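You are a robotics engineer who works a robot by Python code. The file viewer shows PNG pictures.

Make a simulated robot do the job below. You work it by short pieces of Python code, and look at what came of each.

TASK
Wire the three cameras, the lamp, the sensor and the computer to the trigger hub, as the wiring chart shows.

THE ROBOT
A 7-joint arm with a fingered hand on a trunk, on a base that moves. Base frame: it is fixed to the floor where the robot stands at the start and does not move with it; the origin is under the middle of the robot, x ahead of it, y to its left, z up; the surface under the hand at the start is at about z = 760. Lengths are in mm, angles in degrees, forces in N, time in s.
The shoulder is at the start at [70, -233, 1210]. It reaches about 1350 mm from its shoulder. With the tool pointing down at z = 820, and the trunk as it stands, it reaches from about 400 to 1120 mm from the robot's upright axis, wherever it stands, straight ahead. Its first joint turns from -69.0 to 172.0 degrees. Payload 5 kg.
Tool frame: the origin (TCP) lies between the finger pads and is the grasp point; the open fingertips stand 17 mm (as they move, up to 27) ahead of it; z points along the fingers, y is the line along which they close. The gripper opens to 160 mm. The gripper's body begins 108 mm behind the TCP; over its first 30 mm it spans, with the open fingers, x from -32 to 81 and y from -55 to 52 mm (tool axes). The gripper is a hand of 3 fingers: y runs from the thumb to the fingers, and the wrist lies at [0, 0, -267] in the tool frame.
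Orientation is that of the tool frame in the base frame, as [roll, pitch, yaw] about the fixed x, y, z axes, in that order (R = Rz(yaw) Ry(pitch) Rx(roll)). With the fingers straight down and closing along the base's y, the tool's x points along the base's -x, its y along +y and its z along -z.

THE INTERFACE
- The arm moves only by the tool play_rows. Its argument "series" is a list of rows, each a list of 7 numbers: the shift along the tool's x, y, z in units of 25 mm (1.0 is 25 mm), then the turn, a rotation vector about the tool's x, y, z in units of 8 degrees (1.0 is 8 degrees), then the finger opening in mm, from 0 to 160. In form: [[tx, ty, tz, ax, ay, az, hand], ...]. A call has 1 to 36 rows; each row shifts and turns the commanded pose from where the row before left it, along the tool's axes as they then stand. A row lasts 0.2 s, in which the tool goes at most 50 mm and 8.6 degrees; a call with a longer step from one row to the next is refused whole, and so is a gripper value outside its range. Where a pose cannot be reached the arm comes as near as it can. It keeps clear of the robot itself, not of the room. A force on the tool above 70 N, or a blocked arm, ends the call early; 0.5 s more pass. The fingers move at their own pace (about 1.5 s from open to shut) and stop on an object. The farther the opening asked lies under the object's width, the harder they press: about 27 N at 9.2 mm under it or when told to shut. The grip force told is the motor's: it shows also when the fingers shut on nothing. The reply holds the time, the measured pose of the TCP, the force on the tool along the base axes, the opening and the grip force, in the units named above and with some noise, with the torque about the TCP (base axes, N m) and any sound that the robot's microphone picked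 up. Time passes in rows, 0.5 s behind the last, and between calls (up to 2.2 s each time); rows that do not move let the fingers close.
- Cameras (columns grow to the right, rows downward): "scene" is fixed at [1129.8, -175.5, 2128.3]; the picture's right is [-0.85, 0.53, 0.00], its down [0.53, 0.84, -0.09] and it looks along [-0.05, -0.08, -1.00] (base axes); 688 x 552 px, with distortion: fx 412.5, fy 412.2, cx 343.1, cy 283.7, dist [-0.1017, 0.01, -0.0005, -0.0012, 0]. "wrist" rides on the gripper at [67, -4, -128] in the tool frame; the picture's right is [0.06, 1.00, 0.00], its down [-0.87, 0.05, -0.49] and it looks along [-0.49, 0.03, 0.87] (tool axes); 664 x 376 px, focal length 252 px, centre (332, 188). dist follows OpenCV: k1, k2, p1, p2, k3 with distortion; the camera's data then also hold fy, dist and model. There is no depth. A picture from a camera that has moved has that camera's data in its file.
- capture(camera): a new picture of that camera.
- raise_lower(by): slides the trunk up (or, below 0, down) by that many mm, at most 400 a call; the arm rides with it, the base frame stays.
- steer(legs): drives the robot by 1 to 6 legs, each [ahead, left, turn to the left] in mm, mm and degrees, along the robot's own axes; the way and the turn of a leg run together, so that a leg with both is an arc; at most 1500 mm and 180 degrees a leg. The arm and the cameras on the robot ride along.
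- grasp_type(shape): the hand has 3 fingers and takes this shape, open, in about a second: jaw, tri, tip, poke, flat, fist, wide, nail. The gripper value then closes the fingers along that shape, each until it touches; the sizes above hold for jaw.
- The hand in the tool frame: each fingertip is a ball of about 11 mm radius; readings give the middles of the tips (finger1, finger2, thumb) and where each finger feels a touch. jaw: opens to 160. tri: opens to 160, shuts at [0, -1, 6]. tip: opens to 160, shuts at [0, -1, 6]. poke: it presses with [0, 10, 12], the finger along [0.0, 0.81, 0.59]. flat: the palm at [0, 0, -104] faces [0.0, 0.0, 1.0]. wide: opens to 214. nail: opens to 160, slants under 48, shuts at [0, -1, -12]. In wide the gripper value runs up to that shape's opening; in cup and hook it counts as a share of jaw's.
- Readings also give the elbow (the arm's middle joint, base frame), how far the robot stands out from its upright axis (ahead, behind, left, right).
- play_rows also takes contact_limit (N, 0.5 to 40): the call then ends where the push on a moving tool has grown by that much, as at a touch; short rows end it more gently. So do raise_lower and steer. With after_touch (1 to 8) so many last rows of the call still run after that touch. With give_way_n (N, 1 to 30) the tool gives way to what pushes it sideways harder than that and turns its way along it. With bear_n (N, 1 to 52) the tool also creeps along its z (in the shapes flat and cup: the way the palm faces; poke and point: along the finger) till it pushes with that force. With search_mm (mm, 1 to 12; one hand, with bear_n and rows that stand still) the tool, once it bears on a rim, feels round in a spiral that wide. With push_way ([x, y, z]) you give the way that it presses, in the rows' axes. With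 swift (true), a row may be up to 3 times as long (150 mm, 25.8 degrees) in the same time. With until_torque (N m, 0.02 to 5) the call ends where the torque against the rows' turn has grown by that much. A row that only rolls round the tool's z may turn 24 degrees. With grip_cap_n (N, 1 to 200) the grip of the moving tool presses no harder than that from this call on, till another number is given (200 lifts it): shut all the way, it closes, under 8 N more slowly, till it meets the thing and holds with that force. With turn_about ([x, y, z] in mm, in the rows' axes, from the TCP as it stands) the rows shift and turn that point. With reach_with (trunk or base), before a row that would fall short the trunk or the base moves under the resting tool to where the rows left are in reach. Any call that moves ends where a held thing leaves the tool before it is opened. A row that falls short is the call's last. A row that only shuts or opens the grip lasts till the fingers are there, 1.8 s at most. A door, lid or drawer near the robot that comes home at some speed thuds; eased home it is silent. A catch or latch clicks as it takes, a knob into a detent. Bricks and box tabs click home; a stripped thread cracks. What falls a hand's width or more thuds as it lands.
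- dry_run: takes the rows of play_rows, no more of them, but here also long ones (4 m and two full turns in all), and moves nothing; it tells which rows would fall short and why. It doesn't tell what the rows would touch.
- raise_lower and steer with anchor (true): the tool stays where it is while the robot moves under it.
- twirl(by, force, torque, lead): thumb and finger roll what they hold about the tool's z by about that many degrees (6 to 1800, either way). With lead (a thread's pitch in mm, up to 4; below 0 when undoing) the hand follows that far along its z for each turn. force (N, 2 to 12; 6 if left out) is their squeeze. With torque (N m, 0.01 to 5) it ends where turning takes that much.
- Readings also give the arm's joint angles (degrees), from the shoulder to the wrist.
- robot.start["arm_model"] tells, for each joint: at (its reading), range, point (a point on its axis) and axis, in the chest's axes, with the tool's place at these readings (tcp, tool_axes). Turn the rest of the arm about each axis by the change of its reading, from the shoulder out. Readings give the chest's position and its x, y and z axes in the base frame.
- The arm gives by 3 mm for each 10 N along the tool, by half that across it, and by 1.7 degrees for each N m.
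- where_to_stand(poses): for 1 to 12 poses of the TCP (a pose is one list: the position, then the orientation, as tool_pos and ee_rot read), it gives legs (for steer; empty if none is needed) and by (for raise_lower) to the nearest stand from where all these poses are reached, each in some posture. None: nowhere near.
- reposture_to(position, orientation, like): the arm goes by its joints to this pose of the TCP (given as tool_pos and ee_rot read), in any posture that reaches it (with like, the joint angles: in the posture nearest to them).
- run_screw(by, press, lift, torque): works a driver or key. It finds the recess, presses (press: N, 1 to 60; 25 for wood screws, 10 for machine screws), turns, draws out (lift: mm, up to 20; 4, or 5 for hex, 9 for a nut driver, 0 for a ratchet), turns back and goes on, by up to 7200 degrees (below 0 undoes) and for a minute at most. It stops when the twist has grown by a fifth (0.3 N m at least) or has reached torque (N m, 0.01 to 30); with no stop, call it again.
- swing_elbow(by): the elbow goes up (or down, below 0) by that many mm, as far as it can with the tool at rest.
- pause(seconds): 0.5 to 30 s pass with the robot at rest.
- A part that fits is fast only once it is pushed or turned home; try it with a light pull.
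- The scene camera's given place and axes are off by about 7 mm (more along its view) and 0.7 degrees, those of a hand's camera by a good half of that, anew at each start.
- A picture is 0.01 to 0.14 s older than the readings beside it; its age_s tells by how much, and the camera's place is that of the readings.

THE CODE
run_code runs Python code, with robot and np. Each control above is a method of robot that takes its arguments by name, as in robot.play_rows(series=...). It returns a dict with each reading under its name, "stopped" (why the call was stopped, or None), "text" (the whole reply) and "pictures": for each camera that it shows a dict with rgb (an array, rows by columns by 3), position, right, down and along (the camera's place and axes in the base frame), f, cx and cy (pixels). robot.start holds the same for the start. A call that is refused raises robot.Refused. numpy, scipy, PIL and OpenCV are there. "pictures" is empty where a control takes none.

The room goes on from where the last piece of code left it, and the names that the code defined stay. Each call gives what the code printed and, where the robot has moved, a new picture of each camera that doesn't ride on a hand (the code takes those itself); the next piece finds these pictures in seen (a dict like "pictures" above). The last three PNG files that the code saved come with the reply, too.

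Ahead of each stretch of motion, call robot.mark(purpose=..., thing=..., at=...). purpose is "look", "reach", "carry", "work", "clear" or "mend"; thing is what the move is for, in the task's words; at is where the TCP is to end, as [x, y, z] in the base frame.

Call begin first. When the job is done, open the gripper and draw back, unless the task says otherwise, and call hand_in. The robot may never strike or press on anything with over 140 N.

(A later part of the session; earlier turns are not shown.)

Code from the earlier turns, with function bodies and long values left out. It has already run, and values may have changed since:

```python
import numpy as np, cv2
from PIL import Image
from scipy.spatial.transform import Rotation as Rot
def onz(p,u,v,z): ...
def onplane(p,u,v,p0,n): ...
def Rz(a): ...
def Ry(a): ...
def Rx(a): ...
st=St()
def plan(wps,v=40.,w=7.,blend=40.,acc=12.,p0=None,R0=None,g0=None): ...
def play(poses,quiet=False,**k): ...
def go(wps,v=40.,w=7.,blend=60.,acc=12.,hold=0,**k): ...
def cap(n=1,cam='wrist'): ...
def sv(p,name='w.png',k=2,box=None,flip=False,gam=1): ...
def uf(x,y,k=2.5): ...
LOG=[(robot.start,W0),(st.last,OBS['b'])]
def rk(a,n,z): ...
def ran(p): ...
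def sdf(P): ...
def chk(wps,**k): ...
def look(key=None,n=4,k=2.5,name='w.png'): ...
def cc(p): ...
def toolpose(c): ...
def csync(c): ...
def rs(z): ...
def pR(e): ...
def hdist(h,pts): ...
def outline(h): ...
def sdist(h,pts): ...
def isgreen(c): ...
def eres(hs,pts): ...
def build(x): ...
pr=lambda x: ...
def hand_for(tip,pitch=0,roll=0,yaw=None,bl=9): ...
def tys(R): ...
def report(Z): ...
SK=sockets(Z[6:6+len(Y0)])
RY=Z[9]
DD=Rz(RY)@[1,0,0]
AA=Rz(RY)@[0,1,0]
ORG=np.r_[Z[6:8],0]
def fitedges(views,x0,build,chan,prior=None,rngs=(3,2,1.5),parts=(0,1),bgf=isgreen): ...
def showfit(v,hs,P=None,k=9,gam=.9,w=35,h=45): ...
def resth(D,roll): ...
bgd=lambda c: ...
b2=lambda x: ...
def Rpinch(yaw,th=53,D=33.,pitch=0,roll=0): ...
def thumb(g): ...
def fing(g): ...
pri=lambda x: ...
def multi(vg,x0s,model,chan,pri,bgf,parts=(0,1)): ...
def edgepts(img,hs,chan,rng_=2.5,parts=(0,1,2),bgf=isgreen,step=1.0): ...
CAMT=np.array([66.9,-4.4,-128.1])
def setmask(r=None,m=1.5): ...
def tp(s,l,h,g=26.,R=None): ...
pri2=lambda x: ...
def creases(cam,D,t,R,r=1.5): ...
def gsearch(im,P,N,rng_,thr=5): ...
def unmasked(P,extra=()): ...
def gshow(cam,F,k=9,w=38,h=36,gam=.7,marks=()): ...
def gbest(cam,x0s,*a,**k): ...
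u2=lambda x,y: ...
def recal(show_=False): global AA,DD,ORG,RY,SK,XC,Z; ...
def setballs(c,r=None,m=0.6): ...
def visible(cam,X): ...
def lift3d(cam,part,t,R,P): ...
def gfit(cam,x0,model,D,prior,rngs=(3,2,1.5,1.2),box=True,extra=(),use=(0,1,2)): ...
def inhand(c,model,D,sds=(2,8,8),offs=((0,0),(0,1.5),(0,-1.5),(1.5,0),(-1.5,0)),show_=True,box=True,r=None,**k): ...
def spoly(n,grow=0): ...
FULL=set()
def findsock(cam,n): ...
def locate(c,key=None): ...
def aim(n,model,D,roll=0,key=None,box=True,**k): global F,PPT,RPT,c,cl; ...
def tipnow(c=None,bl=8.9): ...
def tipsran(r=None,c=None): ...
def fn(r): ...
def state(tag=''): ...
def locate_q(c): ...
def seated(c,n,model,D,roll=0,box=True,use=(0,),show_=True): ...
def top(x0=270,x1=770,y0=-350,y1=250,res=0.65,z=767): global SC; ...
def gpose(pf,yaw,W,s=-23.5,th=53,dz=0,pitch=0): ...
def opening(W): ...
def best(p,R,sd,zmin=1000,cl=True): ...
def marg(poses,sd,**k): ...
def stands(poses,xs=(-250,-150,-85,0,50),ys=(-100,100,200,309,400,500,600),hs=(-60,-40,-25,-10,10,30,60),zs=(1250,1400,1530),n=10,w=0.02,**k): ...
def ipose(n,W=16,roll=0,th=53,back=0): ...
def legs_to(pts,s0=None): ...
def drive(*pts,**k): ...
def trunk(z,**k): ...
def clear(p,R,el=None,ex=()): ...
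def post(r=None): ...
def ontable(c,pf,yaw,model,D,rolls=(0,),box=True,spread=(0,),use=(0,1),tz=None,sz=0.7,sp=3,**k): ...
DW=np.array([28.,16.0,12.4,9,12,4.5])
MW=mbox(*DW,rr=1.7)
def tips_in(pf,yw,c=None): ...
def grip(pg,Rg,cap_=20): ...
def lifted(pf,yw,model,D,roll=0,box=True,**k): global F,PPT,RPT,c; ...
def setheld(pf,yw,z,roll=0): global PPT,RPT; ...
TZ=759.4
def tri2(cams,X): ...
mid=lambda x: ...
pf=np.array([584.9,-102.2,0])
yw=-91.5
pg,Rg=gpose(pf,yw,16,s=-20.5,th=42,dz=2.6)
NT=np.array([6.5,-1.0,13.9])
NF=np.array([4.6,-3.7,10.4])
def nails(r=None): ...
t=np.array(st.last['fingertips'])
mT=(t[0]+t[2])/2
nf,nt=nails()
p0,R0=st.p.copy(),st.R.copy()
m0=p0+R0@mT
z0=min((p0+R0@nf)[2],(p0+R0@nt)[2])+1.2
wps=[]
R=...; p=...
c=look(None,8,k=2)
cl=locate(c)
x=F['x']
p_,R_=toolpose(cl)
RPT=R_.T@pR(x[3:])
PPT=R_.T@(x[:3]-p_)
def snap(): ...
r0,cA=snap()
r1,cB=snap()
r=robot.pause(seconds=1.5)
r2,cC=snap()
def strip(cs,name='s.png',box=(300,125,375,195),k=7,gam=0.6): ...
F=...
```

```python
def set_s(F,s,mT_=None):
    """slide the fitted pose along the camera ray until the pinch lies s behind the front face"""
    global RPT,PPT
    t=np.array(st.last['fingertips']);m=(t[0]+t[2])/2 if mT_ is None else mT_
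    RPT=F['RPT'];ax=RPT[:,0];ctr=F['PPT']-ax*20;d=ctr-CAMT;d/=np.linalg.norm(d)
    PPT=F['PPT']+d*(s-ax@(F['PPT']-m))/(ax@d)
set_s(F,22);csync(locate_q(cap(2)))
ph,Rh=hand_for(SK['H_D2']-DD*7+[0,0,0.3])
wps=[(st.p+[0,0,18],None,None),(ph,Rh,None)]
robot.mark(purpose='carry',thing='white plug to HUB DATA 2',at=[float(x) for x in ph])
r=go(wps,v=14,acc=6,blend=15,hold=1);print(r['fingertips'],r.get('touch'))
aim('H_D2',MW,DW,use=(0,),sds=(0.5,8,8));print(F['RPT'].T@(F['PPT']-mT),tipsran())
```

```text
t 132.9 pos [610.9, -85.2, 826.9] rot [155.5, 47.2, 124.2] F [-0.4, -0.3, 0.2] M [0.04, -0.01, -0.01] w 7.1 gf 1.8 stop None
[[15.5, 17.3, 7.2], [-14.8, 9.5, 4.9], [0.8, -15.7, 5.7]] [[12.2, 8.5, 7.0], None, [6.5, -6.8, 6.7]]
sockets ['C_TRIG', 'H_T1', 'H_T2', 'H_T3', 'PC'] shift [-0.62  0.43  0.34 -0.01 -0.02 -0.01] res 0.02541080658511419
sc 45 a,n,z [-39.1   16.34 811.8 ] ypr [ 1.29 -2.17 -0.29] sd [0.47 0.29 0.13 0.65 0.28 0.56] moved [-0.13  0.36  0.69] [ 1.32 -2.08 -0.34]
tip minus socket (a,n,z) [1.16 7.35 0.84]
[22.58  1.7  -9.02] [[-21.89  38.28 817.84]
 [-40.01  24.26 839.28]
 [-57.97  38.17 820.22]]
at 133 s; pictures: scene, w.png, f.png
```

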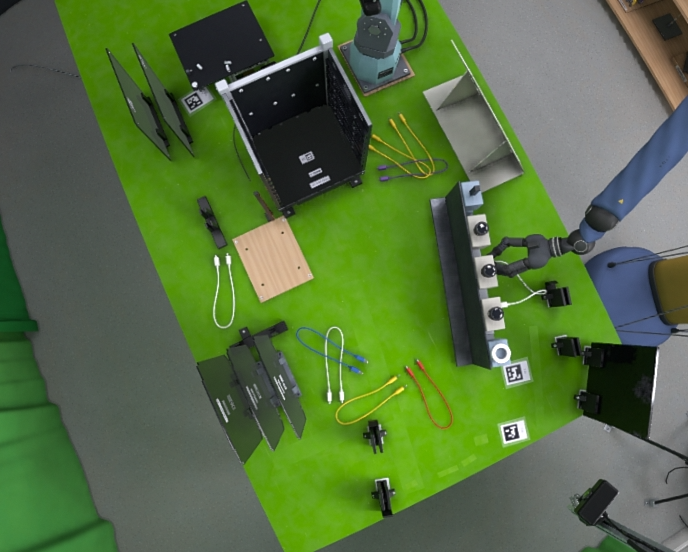

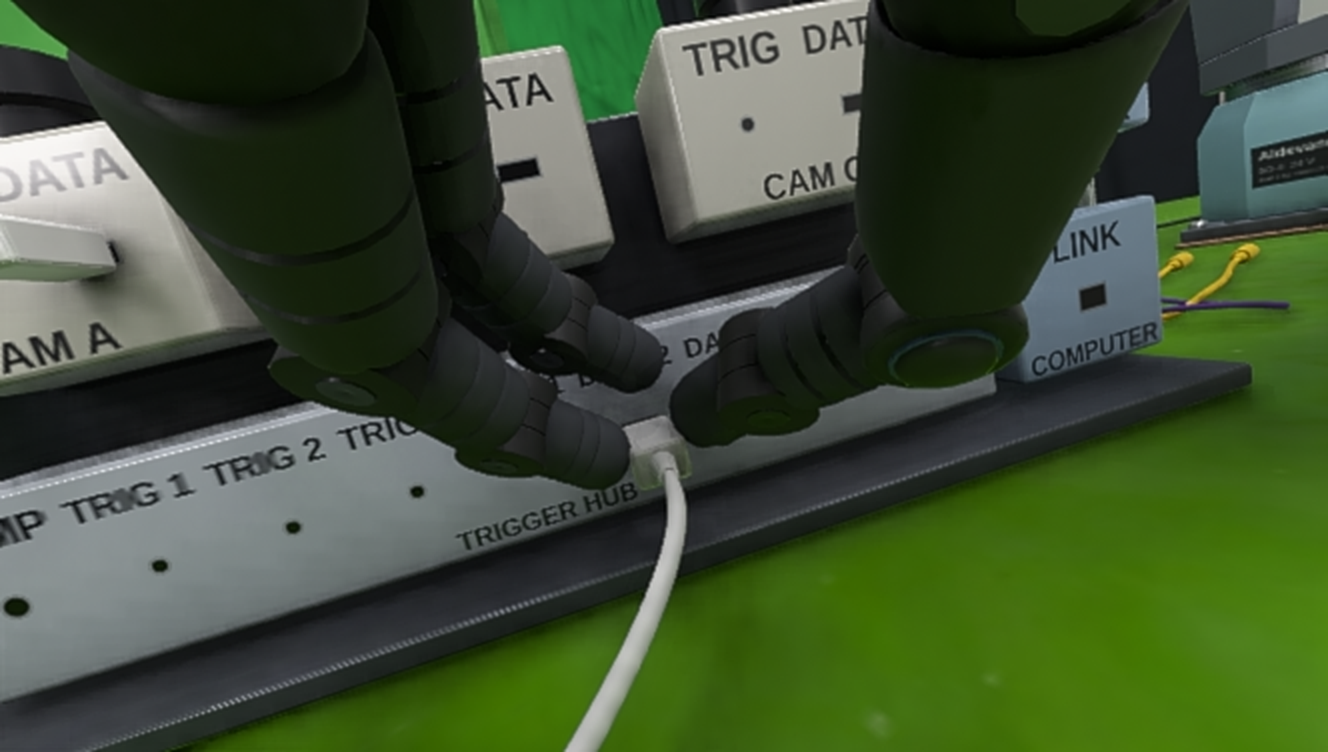

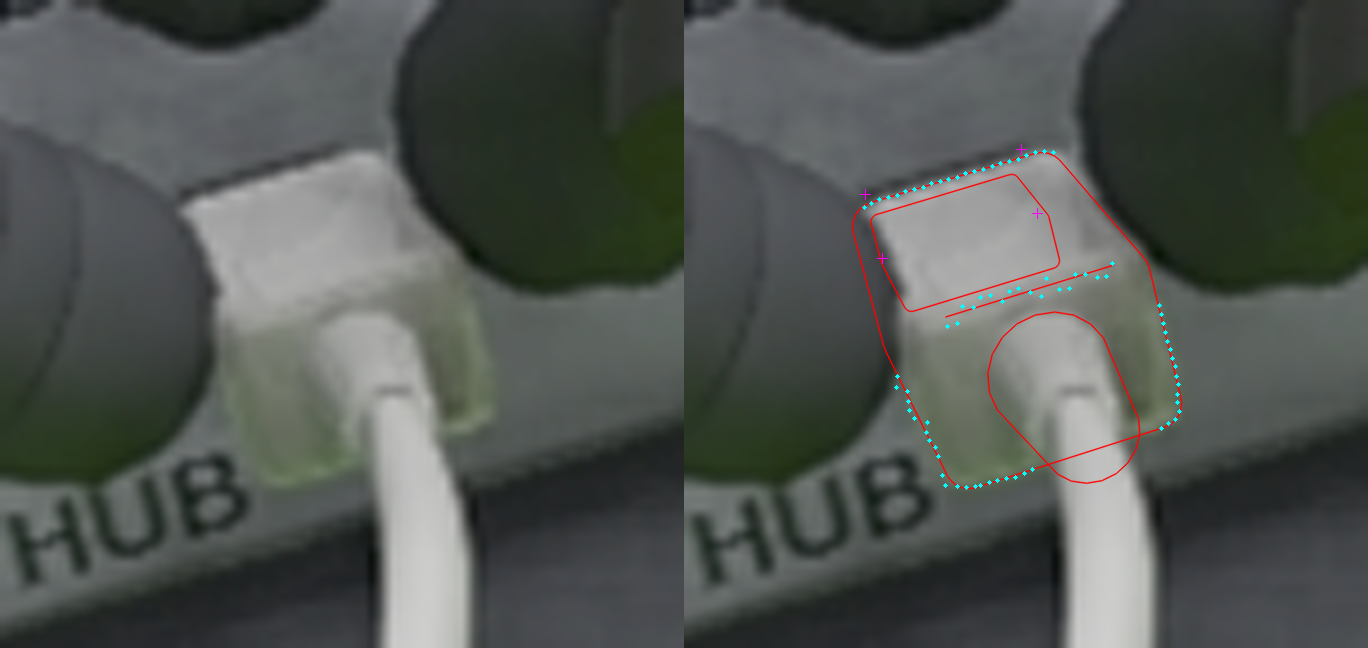

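```python
S_=SK['H_D2']
p1,R1=hand_for(S_-DD*2);p2,R2=hand_for(S_+DD*4.5)
robot.mark(purpose='work',thing='white plug into HUB DATA 2',at=[float(x) for x in hand_for(S_+DD*9)[0]])
r=go([(p1,R1,None),(p2,R2,None)],v=2.5,acc=2,blend=1.5,hold=2,grip_cap_n=4,quiet=True);print(fn(r),r['finger_force'],r['fingertips'],r.get('touch'))
aim('H_D2',MW,DW,use=(0,),sds=(1,8,8));print(F['RPT'].T@(F['PPT']-mT),tipsran())
```

```text
time_s: 135.0
tool_pos: [622.6, -91.4, 828.6]
ee_rot: [155.5, 47.2, 124.2]
wrist_force: [0.0, -0.7, -0.3]
mean force: [-0.13, 0.54, 0.04]
moment: [0.03, -0.03, 0.02]
width: 0.0
finger_force: 3.6
shape: jaw
fingertips: [[14.6, 9.8, 6.7], [-14.7, 7.4, 6.5], [-0.2, -11.2, 4.2]]
joint angles: [70.4, 37.5, -119.6, 78.7, -0.8, -40.6, 46.9]
elbow: [84.2, -155.6, 1360.1]
joints allow a turn about the tool's z of: [250.0, -240.0]
trunk travel left (down, up): [-923.0, 17.0]
robot x, y, heading: [-200.5, 530.1, -20.0]
stands out: [1018.0, 280.0, 280.0, 654.0]
chest position: [-195.2, 522.3, 1532.3]
chest axes: [[0.94, -0.3411, -0.0049], [0.3411, 0.94, 0.0042], [0.0031, -0.0057, 1.0]]
stopped in row 8: the held thing left the tool; the commanded pose is now the measured one
[0.44 0.34 0.04] 3.6 [[14.6, 9.8, 6.7], [-14.7, 7.4, 6.5], [-0.2, -11.2, 4.2]] None
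sockets ['C_TRIG', 'H_T1', 'H_T2', 'H_T3', 'PC'] shift [-0.68 -0.08 -0.31 -0.02  0.03 -0.01] res 0.06665424802429243
sc 8 a,n,z [-40.4    3.94 809.19] ypr [-1.28  7.22  5.59] sd [ 79.48 176.87  20.46   8.21   1.41   6.65] moved [ 0.22  0.33 -2.49] [-1.26  7.23  5.51]
tip minus socket (a,n,z) [-0.54 -4.98 -3.25]
[24.39  1.84 -8.6 ] [[-30.5   27.74 817.29]
 [-43.23  11.44 838.19]
 [-55.42  25.73 823.74]]
at 135 s; pictures: scene, w.png, f.png
```

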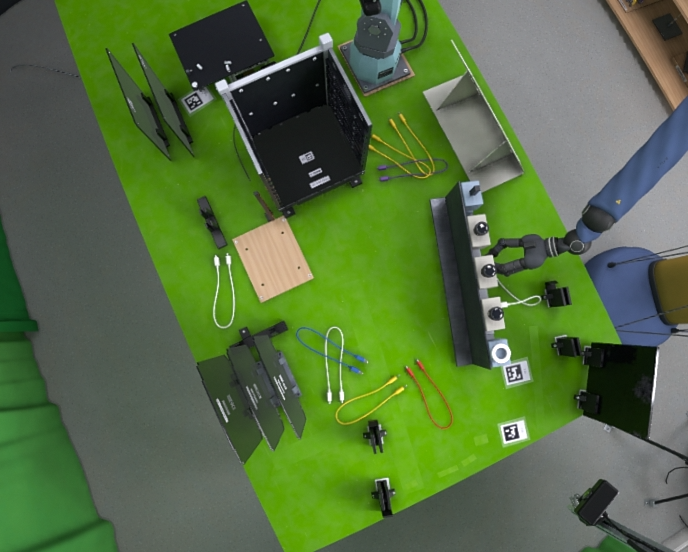

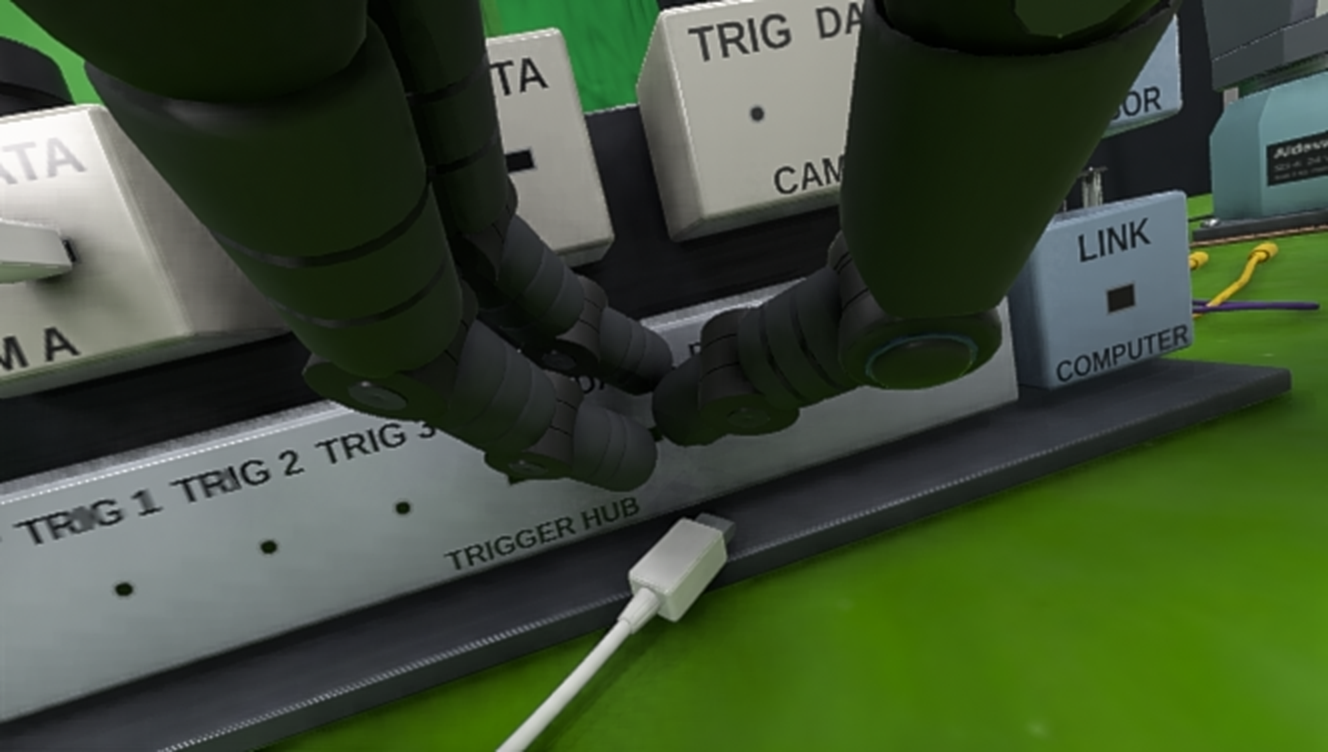

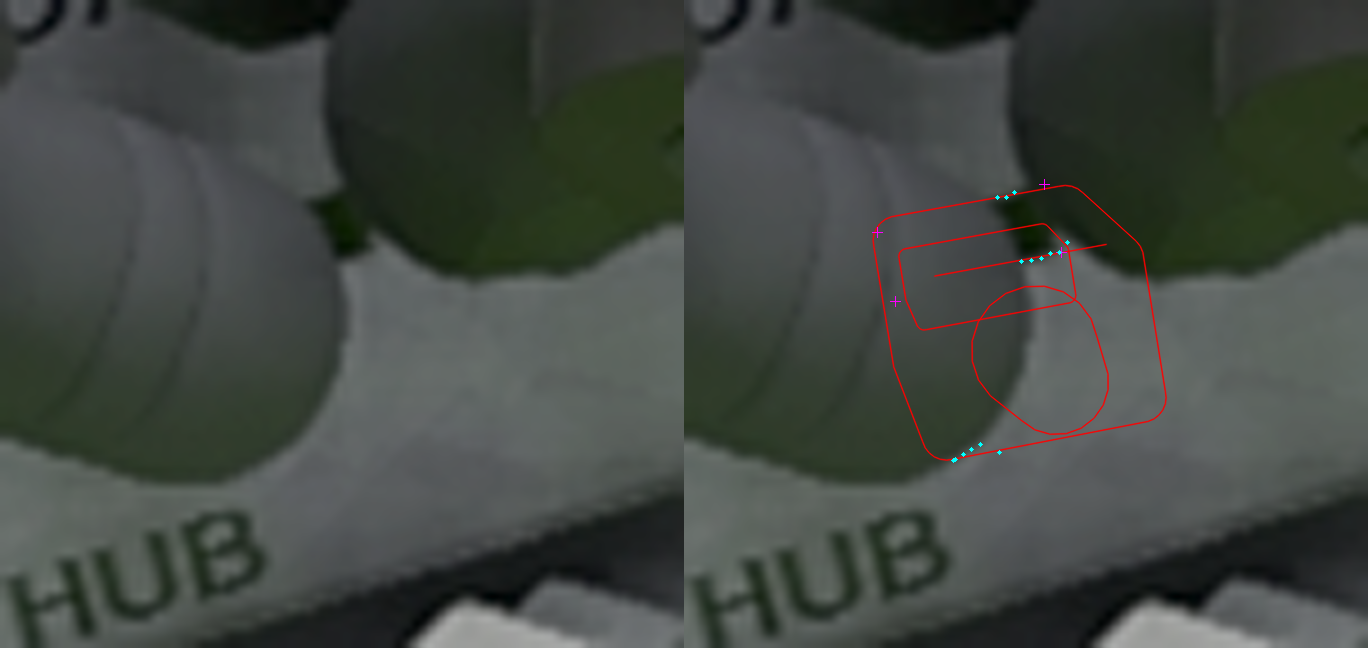

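```python
c=look('drop3',10,name=None);cl=locate(c);vg=cc(cl);setballs(c)
g0=onz(vg,*u2(712,535),777);g1=onz(vg,*u2(655,598),772);print(ran(g0),ran(g1))
d=g0-g1;y0=np.degrees(np.arctan2(d[1],d[0]))
x0s=[np.r_[onz(vg,*u2(708,540),z),y0,pt,ro] for z in(775,779) for pt in(-10,-22) for ro in(-15,0,15)]
F=gbest(vg,x0s,MW,DW,lambda x:[(x[2]-777)/6],use=(0,1),rngs=(5,3,2,1.5,1.2));x=F['x']
print(F['sc'],x,F['sd'],ran(x[:3]))
for s_ in(9,0,-14,-21,-28,-38):print(s_,ran(x[:3]+pR(x[3:])@[s_,0,0]))
Image.fromarray(gshow(vg,F)).save('f.png');top()
```

```text
sockets ['C_TRIG', 'H_T1', 'H_T2', 'H_T3', 'PC'] shift [-0.68 -0.08 -0.31 -0.02  0.03 -0.01] res 0.06679382362113984
[-52.78  14.32 777.  ] [-29.02  29.76 772.  ]
134.89904895058925 [ 624.99 -100.04  780.42  -74.57   -4.67   13.64] [0.22 0.15 0.15 0.32 0.27 0.36] [-49.15  21.22 780.42]
9 [-56.06  15.5  781.15]
0 [-49.15  21.22 780.42]
-14 [-38.39  30.11 779.28]
-21 [-33.01  34.55 778.71]
-28 [-27.63  38.99 778.14]
-38 [-19.95  45.34 777.32]
at 135 s; pictures: f.png, o.png
```

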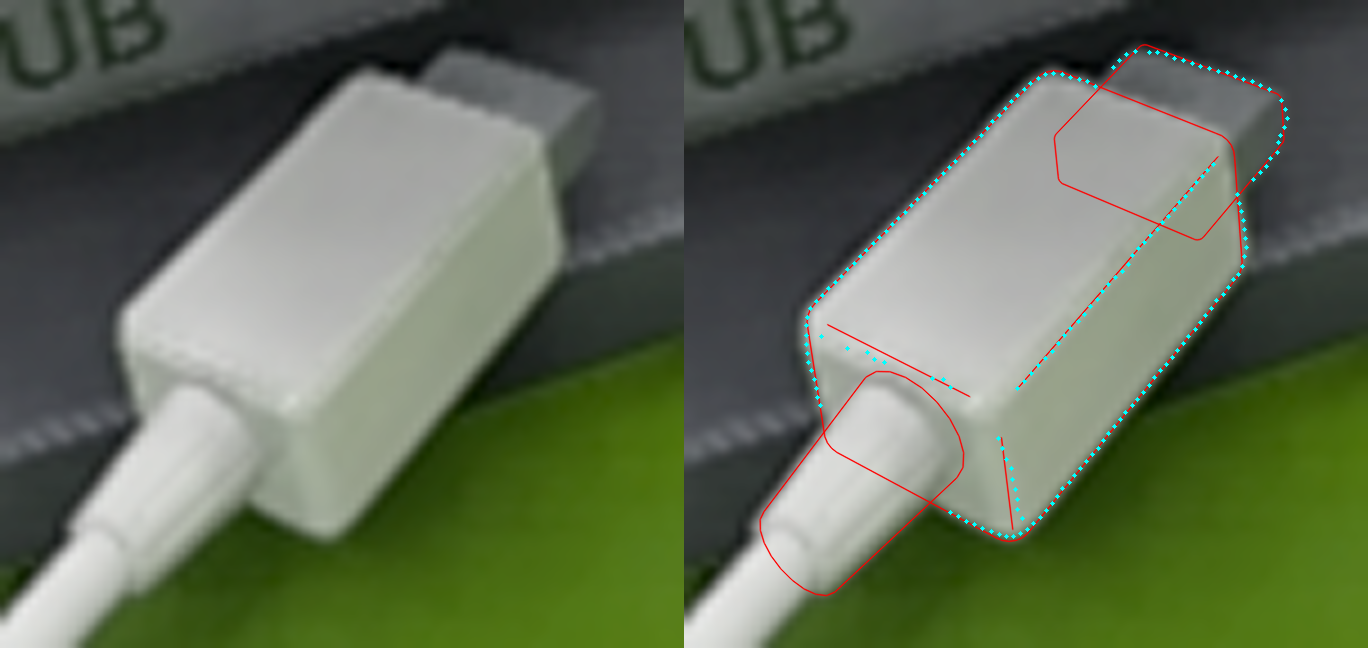

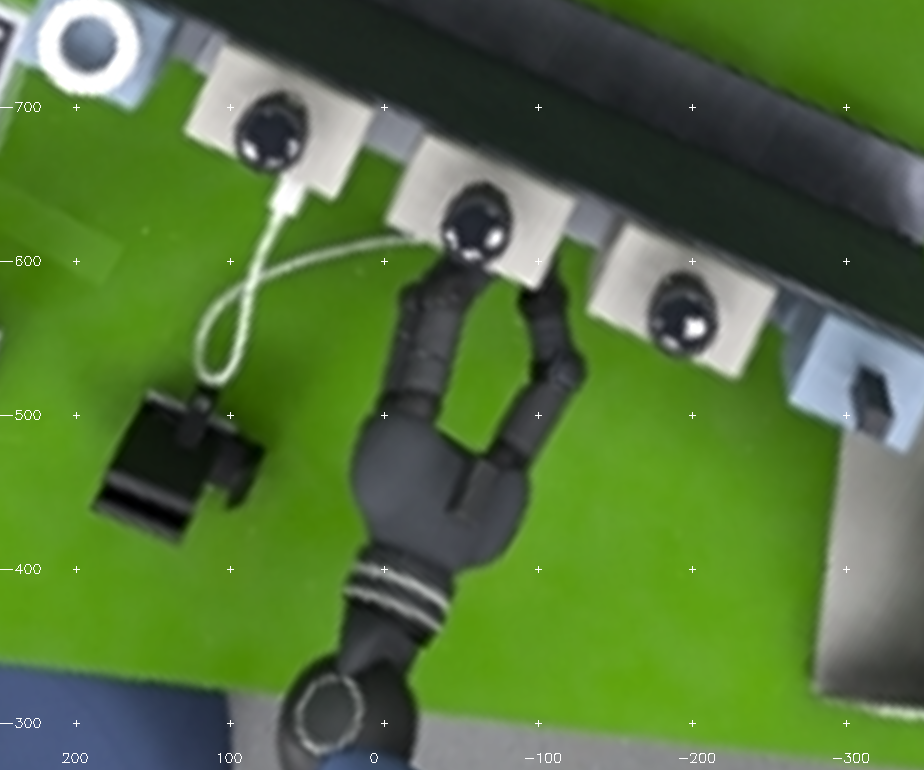

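```python
def intool(c,xy,xp):
    vg=cc(c);p,R=toolpose(c);X=onplane(vg,*uf(*xy),p+R@[xp,0,0],R[:,0]);return R.T@(X-p)
idx=[i for i,(r_,c_) in enumerate(LOG) if r_['time_s']==122.3][0];cj=LOG[idx][1];print(LOG[idx][0]['fingertips'])
for nm_,xy,xp in [('f DIP',(602,577),25.5),('f PIP',(405,488),27.5),('t DIP',(993,525),12),('t PIP',(1225,445),15)]:print('jaw21',nm_,intool(cj,xy,xp))
for nm_,xy,xp in [('f DIP l',(548,562),25.5),('f DIP r',(660,590),25.5),('f PIP l',(312,450),27.5),('f PIP r',(505,505),27.5),('t DIP l',(930,515),12),('t DIP r',(1056,515),12),('t PIP l',(1112,440),15),('t PIP r',(1328,410),15)]:print('jaw21',nm_,intool(cj,xy,xp))
cn=LOG[2][1];print(LOG[2][0]['fingertips'])
for nm_,xy,xp in [('f DIP',(495,555),25.5),('f PIP',(218,440),27.5),('t DIP',(1128,520),12),('t PIP',(1375,415),15)]:print('nail42',nm_,intool(cn,xy,xp))
# hub top edge and plate
vg=cc(cl)
for nm_,xy in [('hub top',(100,478)),('hub top2',(300,410)),('hub bottom',(100,690)),('camA bottom',(100,372)),('camC bottom',(760,215)),('camC top',(760,15))]:print(nm_,ran(onplane(vg,*u2(*xy),ORG,DD)))
```

```text
[[14.8, 21.0, 6.0], [-14.6, 21.0, 5.5], [0.0, -21.5, 5.0]]
jaw21 f DIP [ 25.5   41.86 -10.61]
jaw21 f PIP [ 27.5   56.91 -50.35]
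jaw21 t DIP [ 12.   -34.26 -16.02]
jaw21 t PIP [ 15.   -58.06 -53.38]
jaw21 f DIP l [ 25.5   49.94 -17.47]
jaw21 f DIP r [25.5  31.76 -4.56]
jaw21 f PIP l [ 27.5   63.23 -60.03]
jaw21 f PIP r [ 27.5   44.37 -46.53]
jaw21 t DIP l [ 12.   -21.5  -18.93]
jaw21 t DIP r [ 12.   -44.65 -22.01]
jaw21 t PIP l [ 15.   -42.34 -53.13]
jaw21 t PIP r [ 15.   -65.94 -62.76]
[[14.6, 31.5, -11.2], [-15.0, 31.8, -10.9], [0.4, -33.8, -12.7]]
nail42 f DIP [ 25.5   59.05 -19.57]
nail42 f PIP [ 27.5   74.43 -61.3 ]
nail42 t DIP [ 12.   -58.19 -21.61]
nail42 t PIP [ 15.   -72.24 -62.21]
hub top [113.57   0.   845.11]
hub top2 [ 58.04   0.   849.73]
hub bottom [137.28   0.   783.4 ]
camA bottom [102.55   0.   873.8 ]
camC bottom [-97.08   0.   874.87]
camC top [-110.29   -0.    935.5 ]
at 135 s; pictures: none, as the robot has not moved
```

```python
GEO={'jaw':dict(f=[(21,6),(41.9,-10.6),(57,-50),(36,-104)],t=[(-21.5,5),(-34.3,-16),(-58,-53),(-36,-104)]),
     'nail':dict(f=[(31.5,-11.2),(59,-19.6),(74.4,-61.3),(36,-104)],t=[(-33.8,-12.7),(-58.2,-21.6),(-72.2,-62.2),(-36,-104)])}
def spheres(y1,y2,yt,shape='jaw',body=True):
    out=[];lab=[]
    for nm_,xx,yy,k_,rs_ in(('f1',15,y1,'f',(9.7,11,12,13)),('f2',-15,y2,'f',(9.7,11,12,13)),('th',0,yt,'t',(11.4,12,13.5,16))):
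        J=np.array(GEO[shape][k_],float);J[:,0]+=(yy-J[0,0])*np.array([1,.88,.48,0])
        for i in range(3):
            for u in np.linspace(0,1,5)[:-1]:
                q=J[i]*(1-u)+J[i+1]*u;out.append([xx,q[0],q[1],rs_[i]*(1-u)+rs_[i+1]*u]);lab.append(nm_+str(i+u))
        d=J[0]-J[1];d/=np.linalg.norm(d);dn=np.array([d[1],-d[0]])*(1 if k_=='f' else -1);e=J[0]+rs_[0]*(1.05*d+0.54*dn)
        for sx in(-1,1):out.append([xx+sx*rs_[0]*(.57 if k_=='t' else .48),e[0],e[1],0]);lab.append(nm_+'nail')
    if body:
        for xx in(-12,12):
            for yy in(-33,0,30):
                for zz in(-125,-150):out.append([xx,yy,zz,22]);lab.append('palm')
        for yy in(-17,9):
            for xx,zz in((72,-122),(62,-140)):out.append([xx,yy,zz,10]);lab.append('cam')
        for zz,r_ in((-180,40),(-225,38),(-267,48)):out.append([0,0,zz,r_]);lab.append('wrist')
    return np.array(out),lab
def bsd(Q,lo,hi):
    lo=np.array(lo,float);hi=np.array(hi,float);d=np.abs(Q-(lo+hi)/2)-(hi-lo)/2
    return np.linalg.norm(np.maximum(d,0),axis=1)+np.minimum(d.max(1),0)
def near(p,R,y1,y2,yt,shape='jaw',ex=(),n=3,plugs=None):
    S,lab=spheres(y1,y2,yt,shape);P=np.array(p)+S[:,:3]@R.T;q=P-ORG;Q=np.c_[q@AA,-q@DD,q[:,2]]
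    o={'table':P[:,2]-TZ,'plate':bsd(Q,(-290,-100,700),(290,20,771.2)),'hub':bsd(Q,(-275,-60,771),(190,0,850)),'tops':bsd(Q,(-275,-60,874),(275,0,937))}
    for k_ in (FULL if plugs is None else plugs):
        a_,_,z_=ran(SK[k_]);o[k_]=np.minimum(bsd(Q,(a_-8,0,z_-6.5),(a_+8,28,z_+6.5)),bsd(Q,(a_-4,0,z_-4),(a_+4,40,z_+4)))
    for k_,d in sdf(P).items():
        if k_!='rack':o[k_]=d
    res=[(round(float((d-S[:,3]).min()),1),k_,lab[int((d-S[:,3]).argmin())]) for k_,d in o.items() if k_ not in ex]
    return sorted(res)[:n]
def ppose(m,yaw,th,roll,W):
    """hand pose whose thumb and lower finger, shut on width W, have their middle at m; roll>0 raises the finger side"""
    D=W+20.5;G=np.sqrt(D*D-225-2);R=Rpinch(yaw,th,D,roll=roll);return np.array(m)-R@np.array([7.5,0,5.6]),R,G/2
xr=x.copy();ray_=x[:3]-np.array(vg['position']);xr[:3]+=ray_*0.02;print(ran(xr[:3]))
for ps in(-74,-66,-60,-54):
  for th in(40,53):
    for ro in(14,22):
        m=xr[:3]+pR(xr[3:])@[-21,0,1]
        p,R,h=ppose(m,ps,th,ro,16);print(ps,th,ro,near(p,R,h+3,h+3,-h-3))
```

```text
[-49.6   18.31 778.82]
-74 40 14 [(-3.5, 'hub', 'f21.0'), (0.4, 'table', 'thnail'), (0.9, 'plate', 'f1nail')]
-74 40 22 [(-1.5, 'table', 'th0.0'), (1.2, 'hub', 'f21.0'), (3.9, 'plate', 'f1nail')]
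-74 53 14 [(0.5, 'hub', 'f11.0'), (1.1, 'table', 'th0.0'), (1.8, 'plate', 'f1nail')]
-74 53 22 [(-4.7, 'holder1', 'wrist'), (-1.7, 'table', 'th0.0'), (3.7, 'hub', 'f11.0')]
-66 40 14 [(-3.6, 'hub', 'f21.0'), (0.4, 'table', 'thnail'), (0.9, 'plate', 'f1nail')]
-66 40 22 [(-1.5, 'table', 'th0.0'), (0.5, 'hub', 'f21.0'), (3.9, 'plate', 'f1nail')]
-66 53 14 [(1.1, 'table', 'th0.0'), (1.8, 'plate', 'f1nail'), (3.5, 'holder1', 'wrist')]
-66 53 22 [(-1.7, 'table', 'th0.0'), (-1.3, 'holder1', 'wrist'), (4.7, 'plate', 'f1nail')]
-60 40 14 [(-3.3, 'hub', 'f21.0'), (0.4, 'table', 'thnail'), (0.9, 'plate', 'f1nail')]
-60 40 22 [(-1.5, 'table', 'th0.0'), (0.3, 'hub', 'f21.0'), (3.9, 'plate', 'f1nail')]
-60 53 14 [(1.1, 'table', 'th0.0'), (1.8, 'plate', 'f1nail'), (4.3, 'hub', 'f21.0')]
-60 53 22 [(-1.7, 'table', 'th0.0'), (4.7, 'plate', 'f1nail'), (8.1, 'hub', 'f21.0')]
-54 40 14 [(-2.8, 'hub', 'f21.0'), (0.4, 'table', 'thnail'), (0.9, 'plate', 'f1nail')]
-54 40 22 [(-1.5, 'table', 'th0.0'), (0.3, 'hub', 'f21.0'), (3.9, 'plate', 'f1nail')]
-54 53 14 [(1.1, 'table', 'th0.0'), (1.8, 'plate', 'f1nail'), (5.2, 'hub', 'f21.0')]
-54 53 22 [(-1.7, 'table', 'th0.0'), (4.7, 'plate', 'f1nail'), (7.5, 'hub', 'f20.0')]
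at 135 s; pictures: none, as the robot has not moved
```

```python
csync(cl);cprev=vg;xprev=x.copy()
m=xr[:3]+pR(xr[3:])@[-21,0,1.3]
pg,Rg,h=ppose(m,-60,53,14,16)
pre=pg+[0,0,10]-DD*2
midR=Rot.from_matrix([st.R,Rg]).mean().as_matrix()
wps=[(0.5*(st.p+pre)-DD*10+[0,0,4],midR,opening(16)),(pre,Rg,opening(16))]
for p_,R_,g_ in plan(wps):print(near(p_,R_,g_/2+10.5,g_/2+10.5,-g_/2-11,n=2))
r=chk(wps)
robot.mark(purpose='mend',thing='dropped white plug for HUB DATA 2',at=[float(v) for v in pg])
r=go(wps,hold=1)
c=look(None,8,k=2);cl=locate(c);vg=cc(cl);setballs(c)
F=gbest(vg,[xr,xprev],MW,DW,lambda x:np.r_[(x[2]-xr[2])/2,(x[3:]-xr[3:])/3],use=(0,1),rngs=(5,3,2,1.5,1.2));x=F['x']
print(F['sc'],x,ran(x[:3]));Image.fromarray(gshow(vg,F)).save('f.png')
mm=tri2([vg,cprev],[mid(x),mid(xprev)]);print('tri',ran(mm),'fit',ran(mid(x)),'assumed',ran(mid(xr)));csync(cl)
```

```text
[(2.4, 'hub', 'f20.0'), (16.0, 'tops', 'f21.0')]
[(4.5, 'hub', 'f20.0'), (17.5, 'tops', 'f21.0')]
[(7.4, 'hub', 'f20.0'), (19.7, 'tops', 'f21.0')]
[(9.9, 'hub', 'f20.0'), (21.6, 'tops', 'f21.0')]
[(10.6, 'hub', 'f20.0'), (22.8, 'tops', 'f21.25')]
[(9.7, 'hub', 'f20.0'), (21.7, 'plate', 'thnail')]
[(7.5, 'hub', 'f21.0'), (16.6, 'table', 'th0.0')]
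[(6.2, 'hub', 'f21.0'), (12.4, 'table', 'th0.0')]
[(5.6, 'hub', 'f21.0'), (10.3, 'table', 'th0.0')]
9 clear (15, 'holder1') | every row is in reach
t 137.6 pos [614.4, -81.3, 795.2] rot [135.5, 36.6, 74.5] F [-0.4, -0.6, -0.2] M [0.0, -0.01, 0.01] w 19.9 gf 0.0 stop None
sockets ['C_TRIG', 'C_DATA', 'OUT', 'H_D3', 'H_SENS', 'H_LINK', 'PC'] shift [-2.17  2.01  1.08 -0.01 -0.06  0.01] res 0.11279734399772678
72.52427491511185 [ 624.78 -100.57  780.35  -77.28   -6.6     8.5 ] [-49.71  21.19 780.35]
tri [-38.46  29.63 778.88] fit [-38.59  29.53 778.74] assumed [-38.84  27.2  777.68]
at 138 s; pictures: scene, w.png, f.png
```

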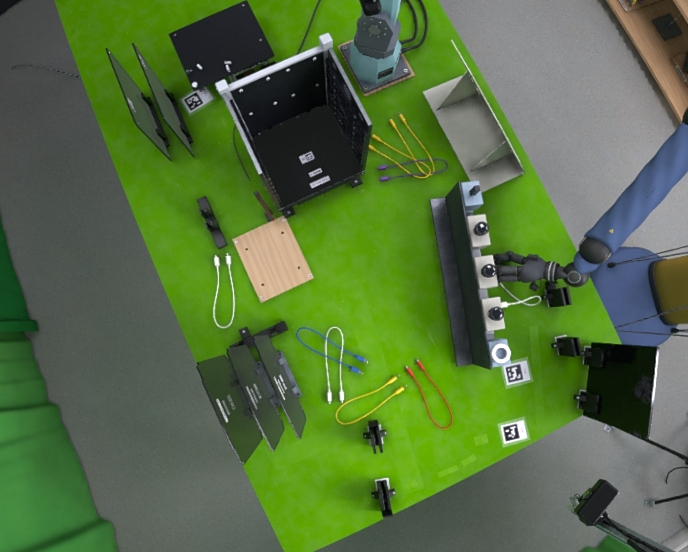

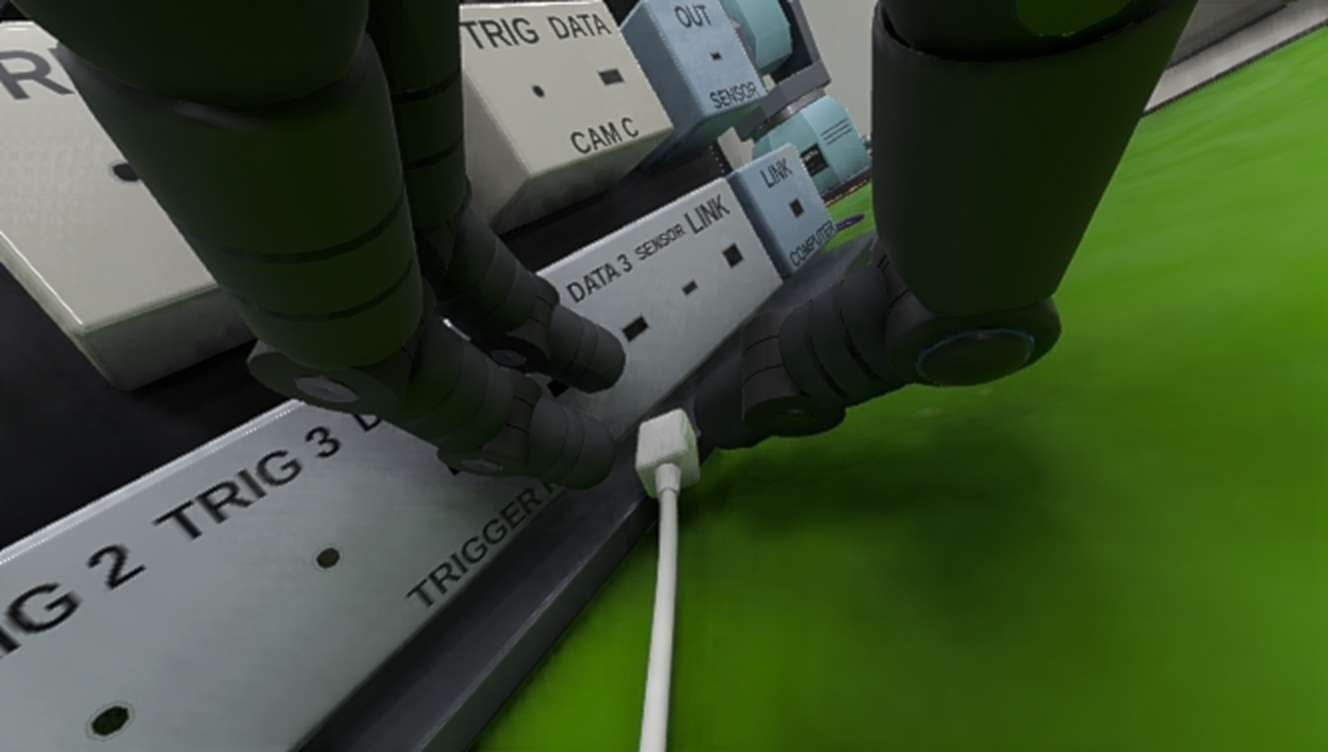

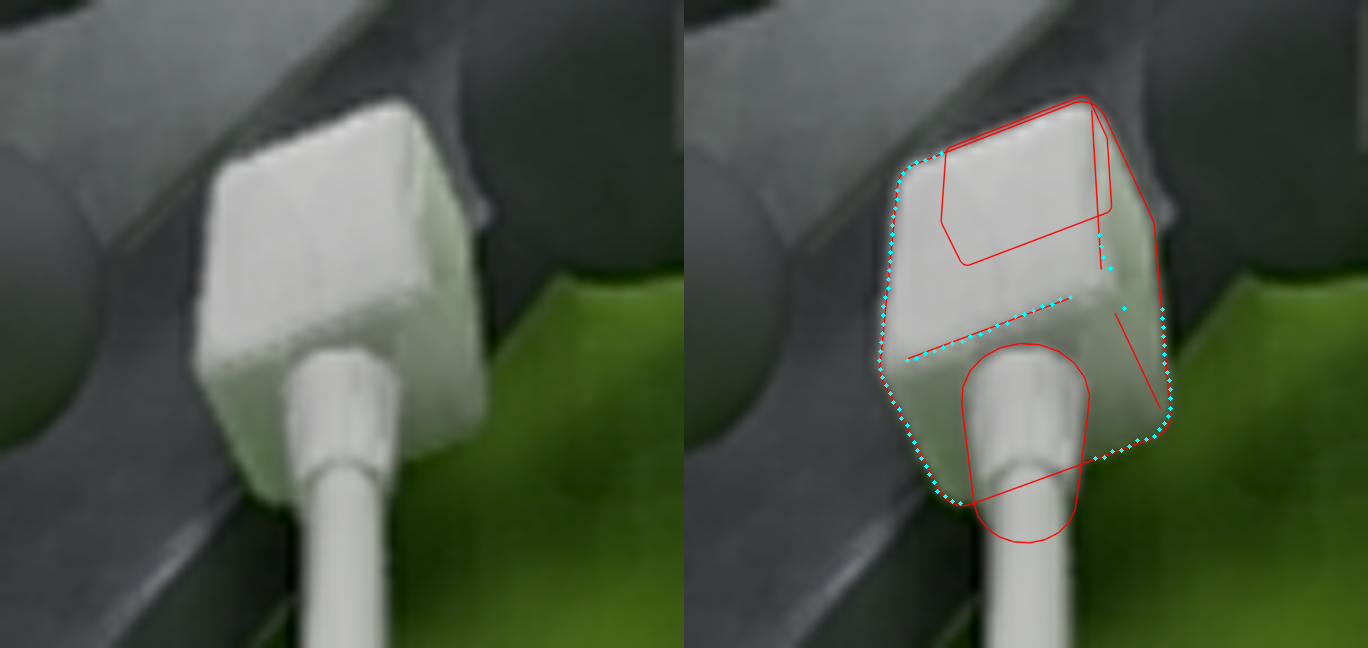

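```python
xr=np.r_[mm+pR([-76,-6,10])@[14,0,0],-76,-6,10]
m=xr[:3]+pR(xr[3:])@[-20.5,0,0.8]
pg,Rg,h=ppose(m,-63,53,14,16);print(near(pg,Rg,21,21,-21.5,n=4))
robot.mark(purpose='reach',thing='white plug for HUB DATA 2',at=[float(v) for v in pg])
r=go([(pg+[0,0,3],Rg,None),(pg,Rg,None)],v=4,acc=3,blend=1.5,hold=2,quiet=True);print('down',fn(r),r.get('touch'))
r=play([(st.p,st.R,0.)]*1,grip_cap_n=5,quiet=True);print('light',fn(r),r['finger_force'],r['fingertips'],r.get('touch'),r['time_s'])
c=look(None,6,name=None);p_,R_=toolpose(locate_q(c));RPT=R_.T@pR([-68,-6,12]);PPT=R_.T@(m+pR([-68,-6,12])@[20.5,0,-.8]-p_)
def pinch_in(F,r=None):
    t=np.array((st.last if r is None else r)['fingertips']);return ((t-F['PPT'])@F['RPT']).round(1).tolist()
F=inhand(c,MW,DW,use=(0,));print(pinch_in(F))
```

```text
[(0.9, 'table', 'th0.0'), (3.5, 'plate', 'f1nail'), (4.9, 'holder1', 'wrist'), (4.9, 'hub', 'f21.0')]
down [-1.11  0.54  3.92] [None, None, [6.7, -23.1, 17.6]]
light [-0.61  0.12  2.78] 4.8 [[15.1, 18.0, 7.3], [-15.1, 8.8, 4.6], [-0.4, -14.8, 5.3]] [[15.6, 13.6, 10.9], None, [3.9, -6.2, 6.8]] 140.2
sc 64 a,n,z [-44.82  17.51 780.12] ypr [-47.98  -4.56   4.23] sd [0.33 0.62 0.15 0.39 0.22 0.58] moved [0.3  1.7  0.13] [-4.14  1.43 -7.84]
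[[-22.3, 16.6, 3.9], [-4.4, -5.0, 18.6], [-17.0, -18.8, -1.9]]
at 140 s; pictures: scene, f.png
```

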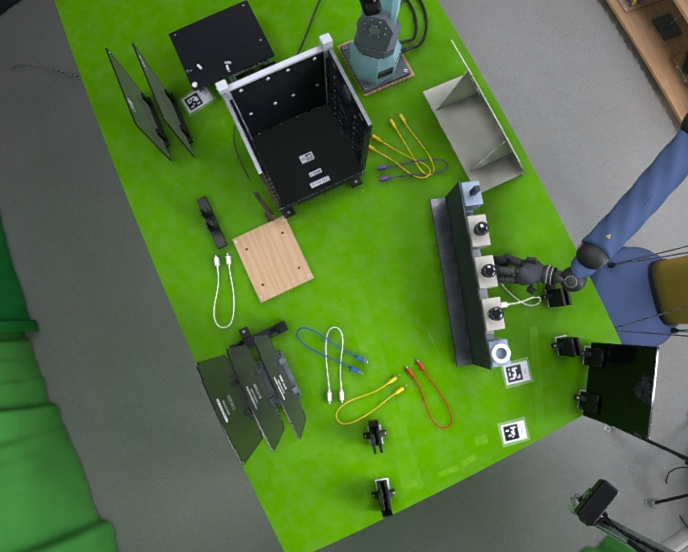

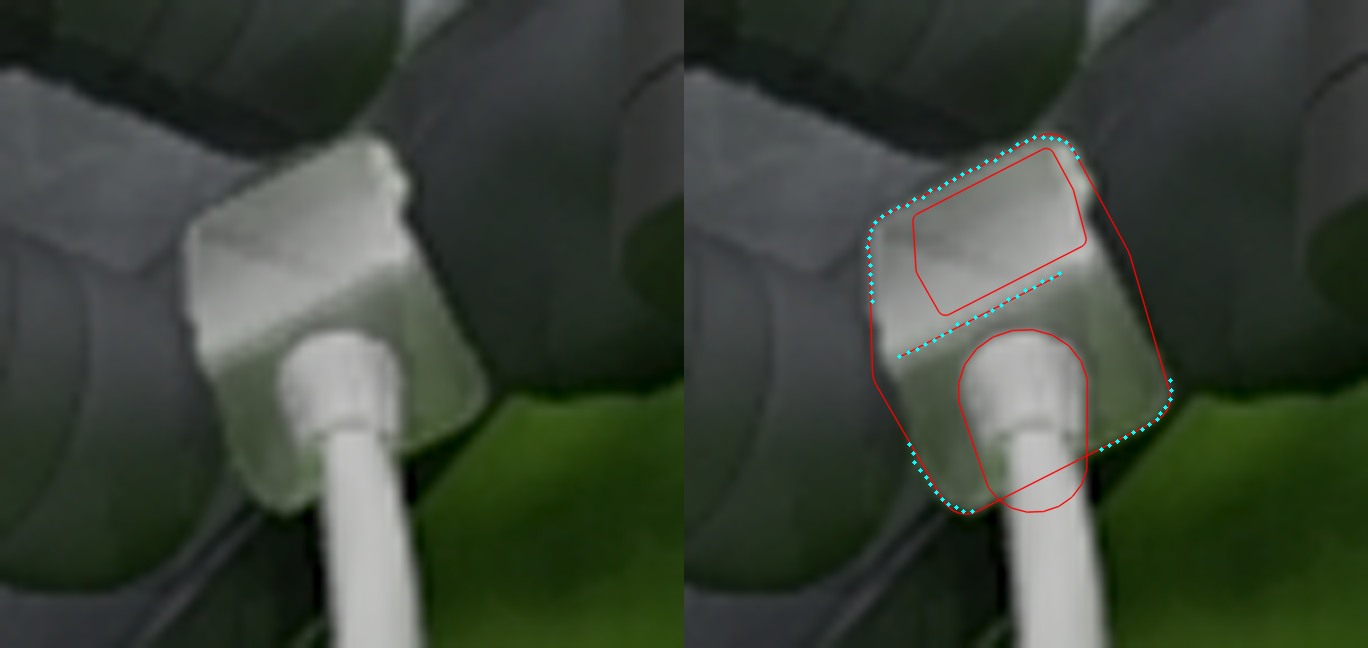

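```python
r=play([(st.p,st.R,0.)]*2,grip_cap_n=18,quiet=True);print('firm',fn(r),r['finger_force'],r['fingertips'],r.get('touch'))
RPT,PPT=F['RPT'],F['PPT'];c=look(None,6,name=None);cl=locate_q(c);F=inhand(cl,MW,DW,use=(0,),show_=False);print(pinch_in(F));RPT,PPT=F['RPT'],F['PPT'];csync(cl)
ph,Rh=hand_for(S_-DD*11)
wps=[(st.p+[0,0,14]-DD*7,None,None),(ph,Rh,None)]
t=np.array(st.last['fingertips'])
print(min(near(p_,R_,t[0,1],t[1,1],t[2,1],n=1,ex=('table',))[0] for p_,R_,g_ in plan(wps,v=20)))
robot.mark(purpose='carry',thing='white plug to HUB DATA 2',at=[float(v) for v in ph])
r=go(wps,v=20,w=6,acc=8,blend=12,hold=1);print(r['fingertips'],r.get('touch'))
aim('H_D2',MW,DW,use=(0,),sds=(1,8,8));print(pinch_in(F))
```

```text
firm [-0.34 -0.3   2.26] 18.1 [[15.1, 18.0, 7.3], [-15.4, 3.5, 3.1], [0.0, -12.9, 4.0]] [[12.3, 11.5, 5.1], [-9.0, 0.8, 14.9], [4.1, -4.1, 5.9]]
sc 42 a,n,z [-49.69  11.62 778.72] ypr [-46.51  -2.88   3.2 ] sd [0.54 1.03 0.23 0.5  0.35 0.71] moved [ 6.22  2.39 -3.31] [ 1.49  1.78 -0.88]
[[-28.4, 14.8, 6.5], [-13.1, -12.5, 19.9], [-24.8, -19.2, 1.9]]
(12.6, 'plate', 'f1nail')
t 144.0 pos [602.5, -87.5, 821.2] rot [140.7, 36.4, 121.1] F [-0.2, -0.5, 0.5] M [0.0, 0.03, 0.01] w 5.2 gf 8.1 stop None
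[[15.0, 16.0, 5.6], [-15.6, 6.1, 3.4], [-0.2, -14.1, 5.9]] [[10.9, 8.9, 5.6], None, [4.1, -5.0, 6.1]]
sockets ['C_TRIG', 'H_LAMP', 'H_T1', 'H_T2', 'H_T3'] shift [-0.1   0.59 -0.22 -0.01  0.01  0.06] res 0.04112921635527301
sc 34 a,n,z [-40.    21.08 811.34] ypr [-1.03 -2.09  3.8 ] sd [1.07 0.5  0.3  0.98 0.33 0.95] moved [-1.74 -1.69  0.59] [-0.67 -2.06  3.6 ]
tip minus socket (a,n,z) [-0.11 12.09  0.37]
[[-28.0, 14.4, 6.2], [-9.8, -7.3, 21.4], [-21.4, -18.3, 1.5]]
at 144 s; pictures: scene, w.png, f.png
```

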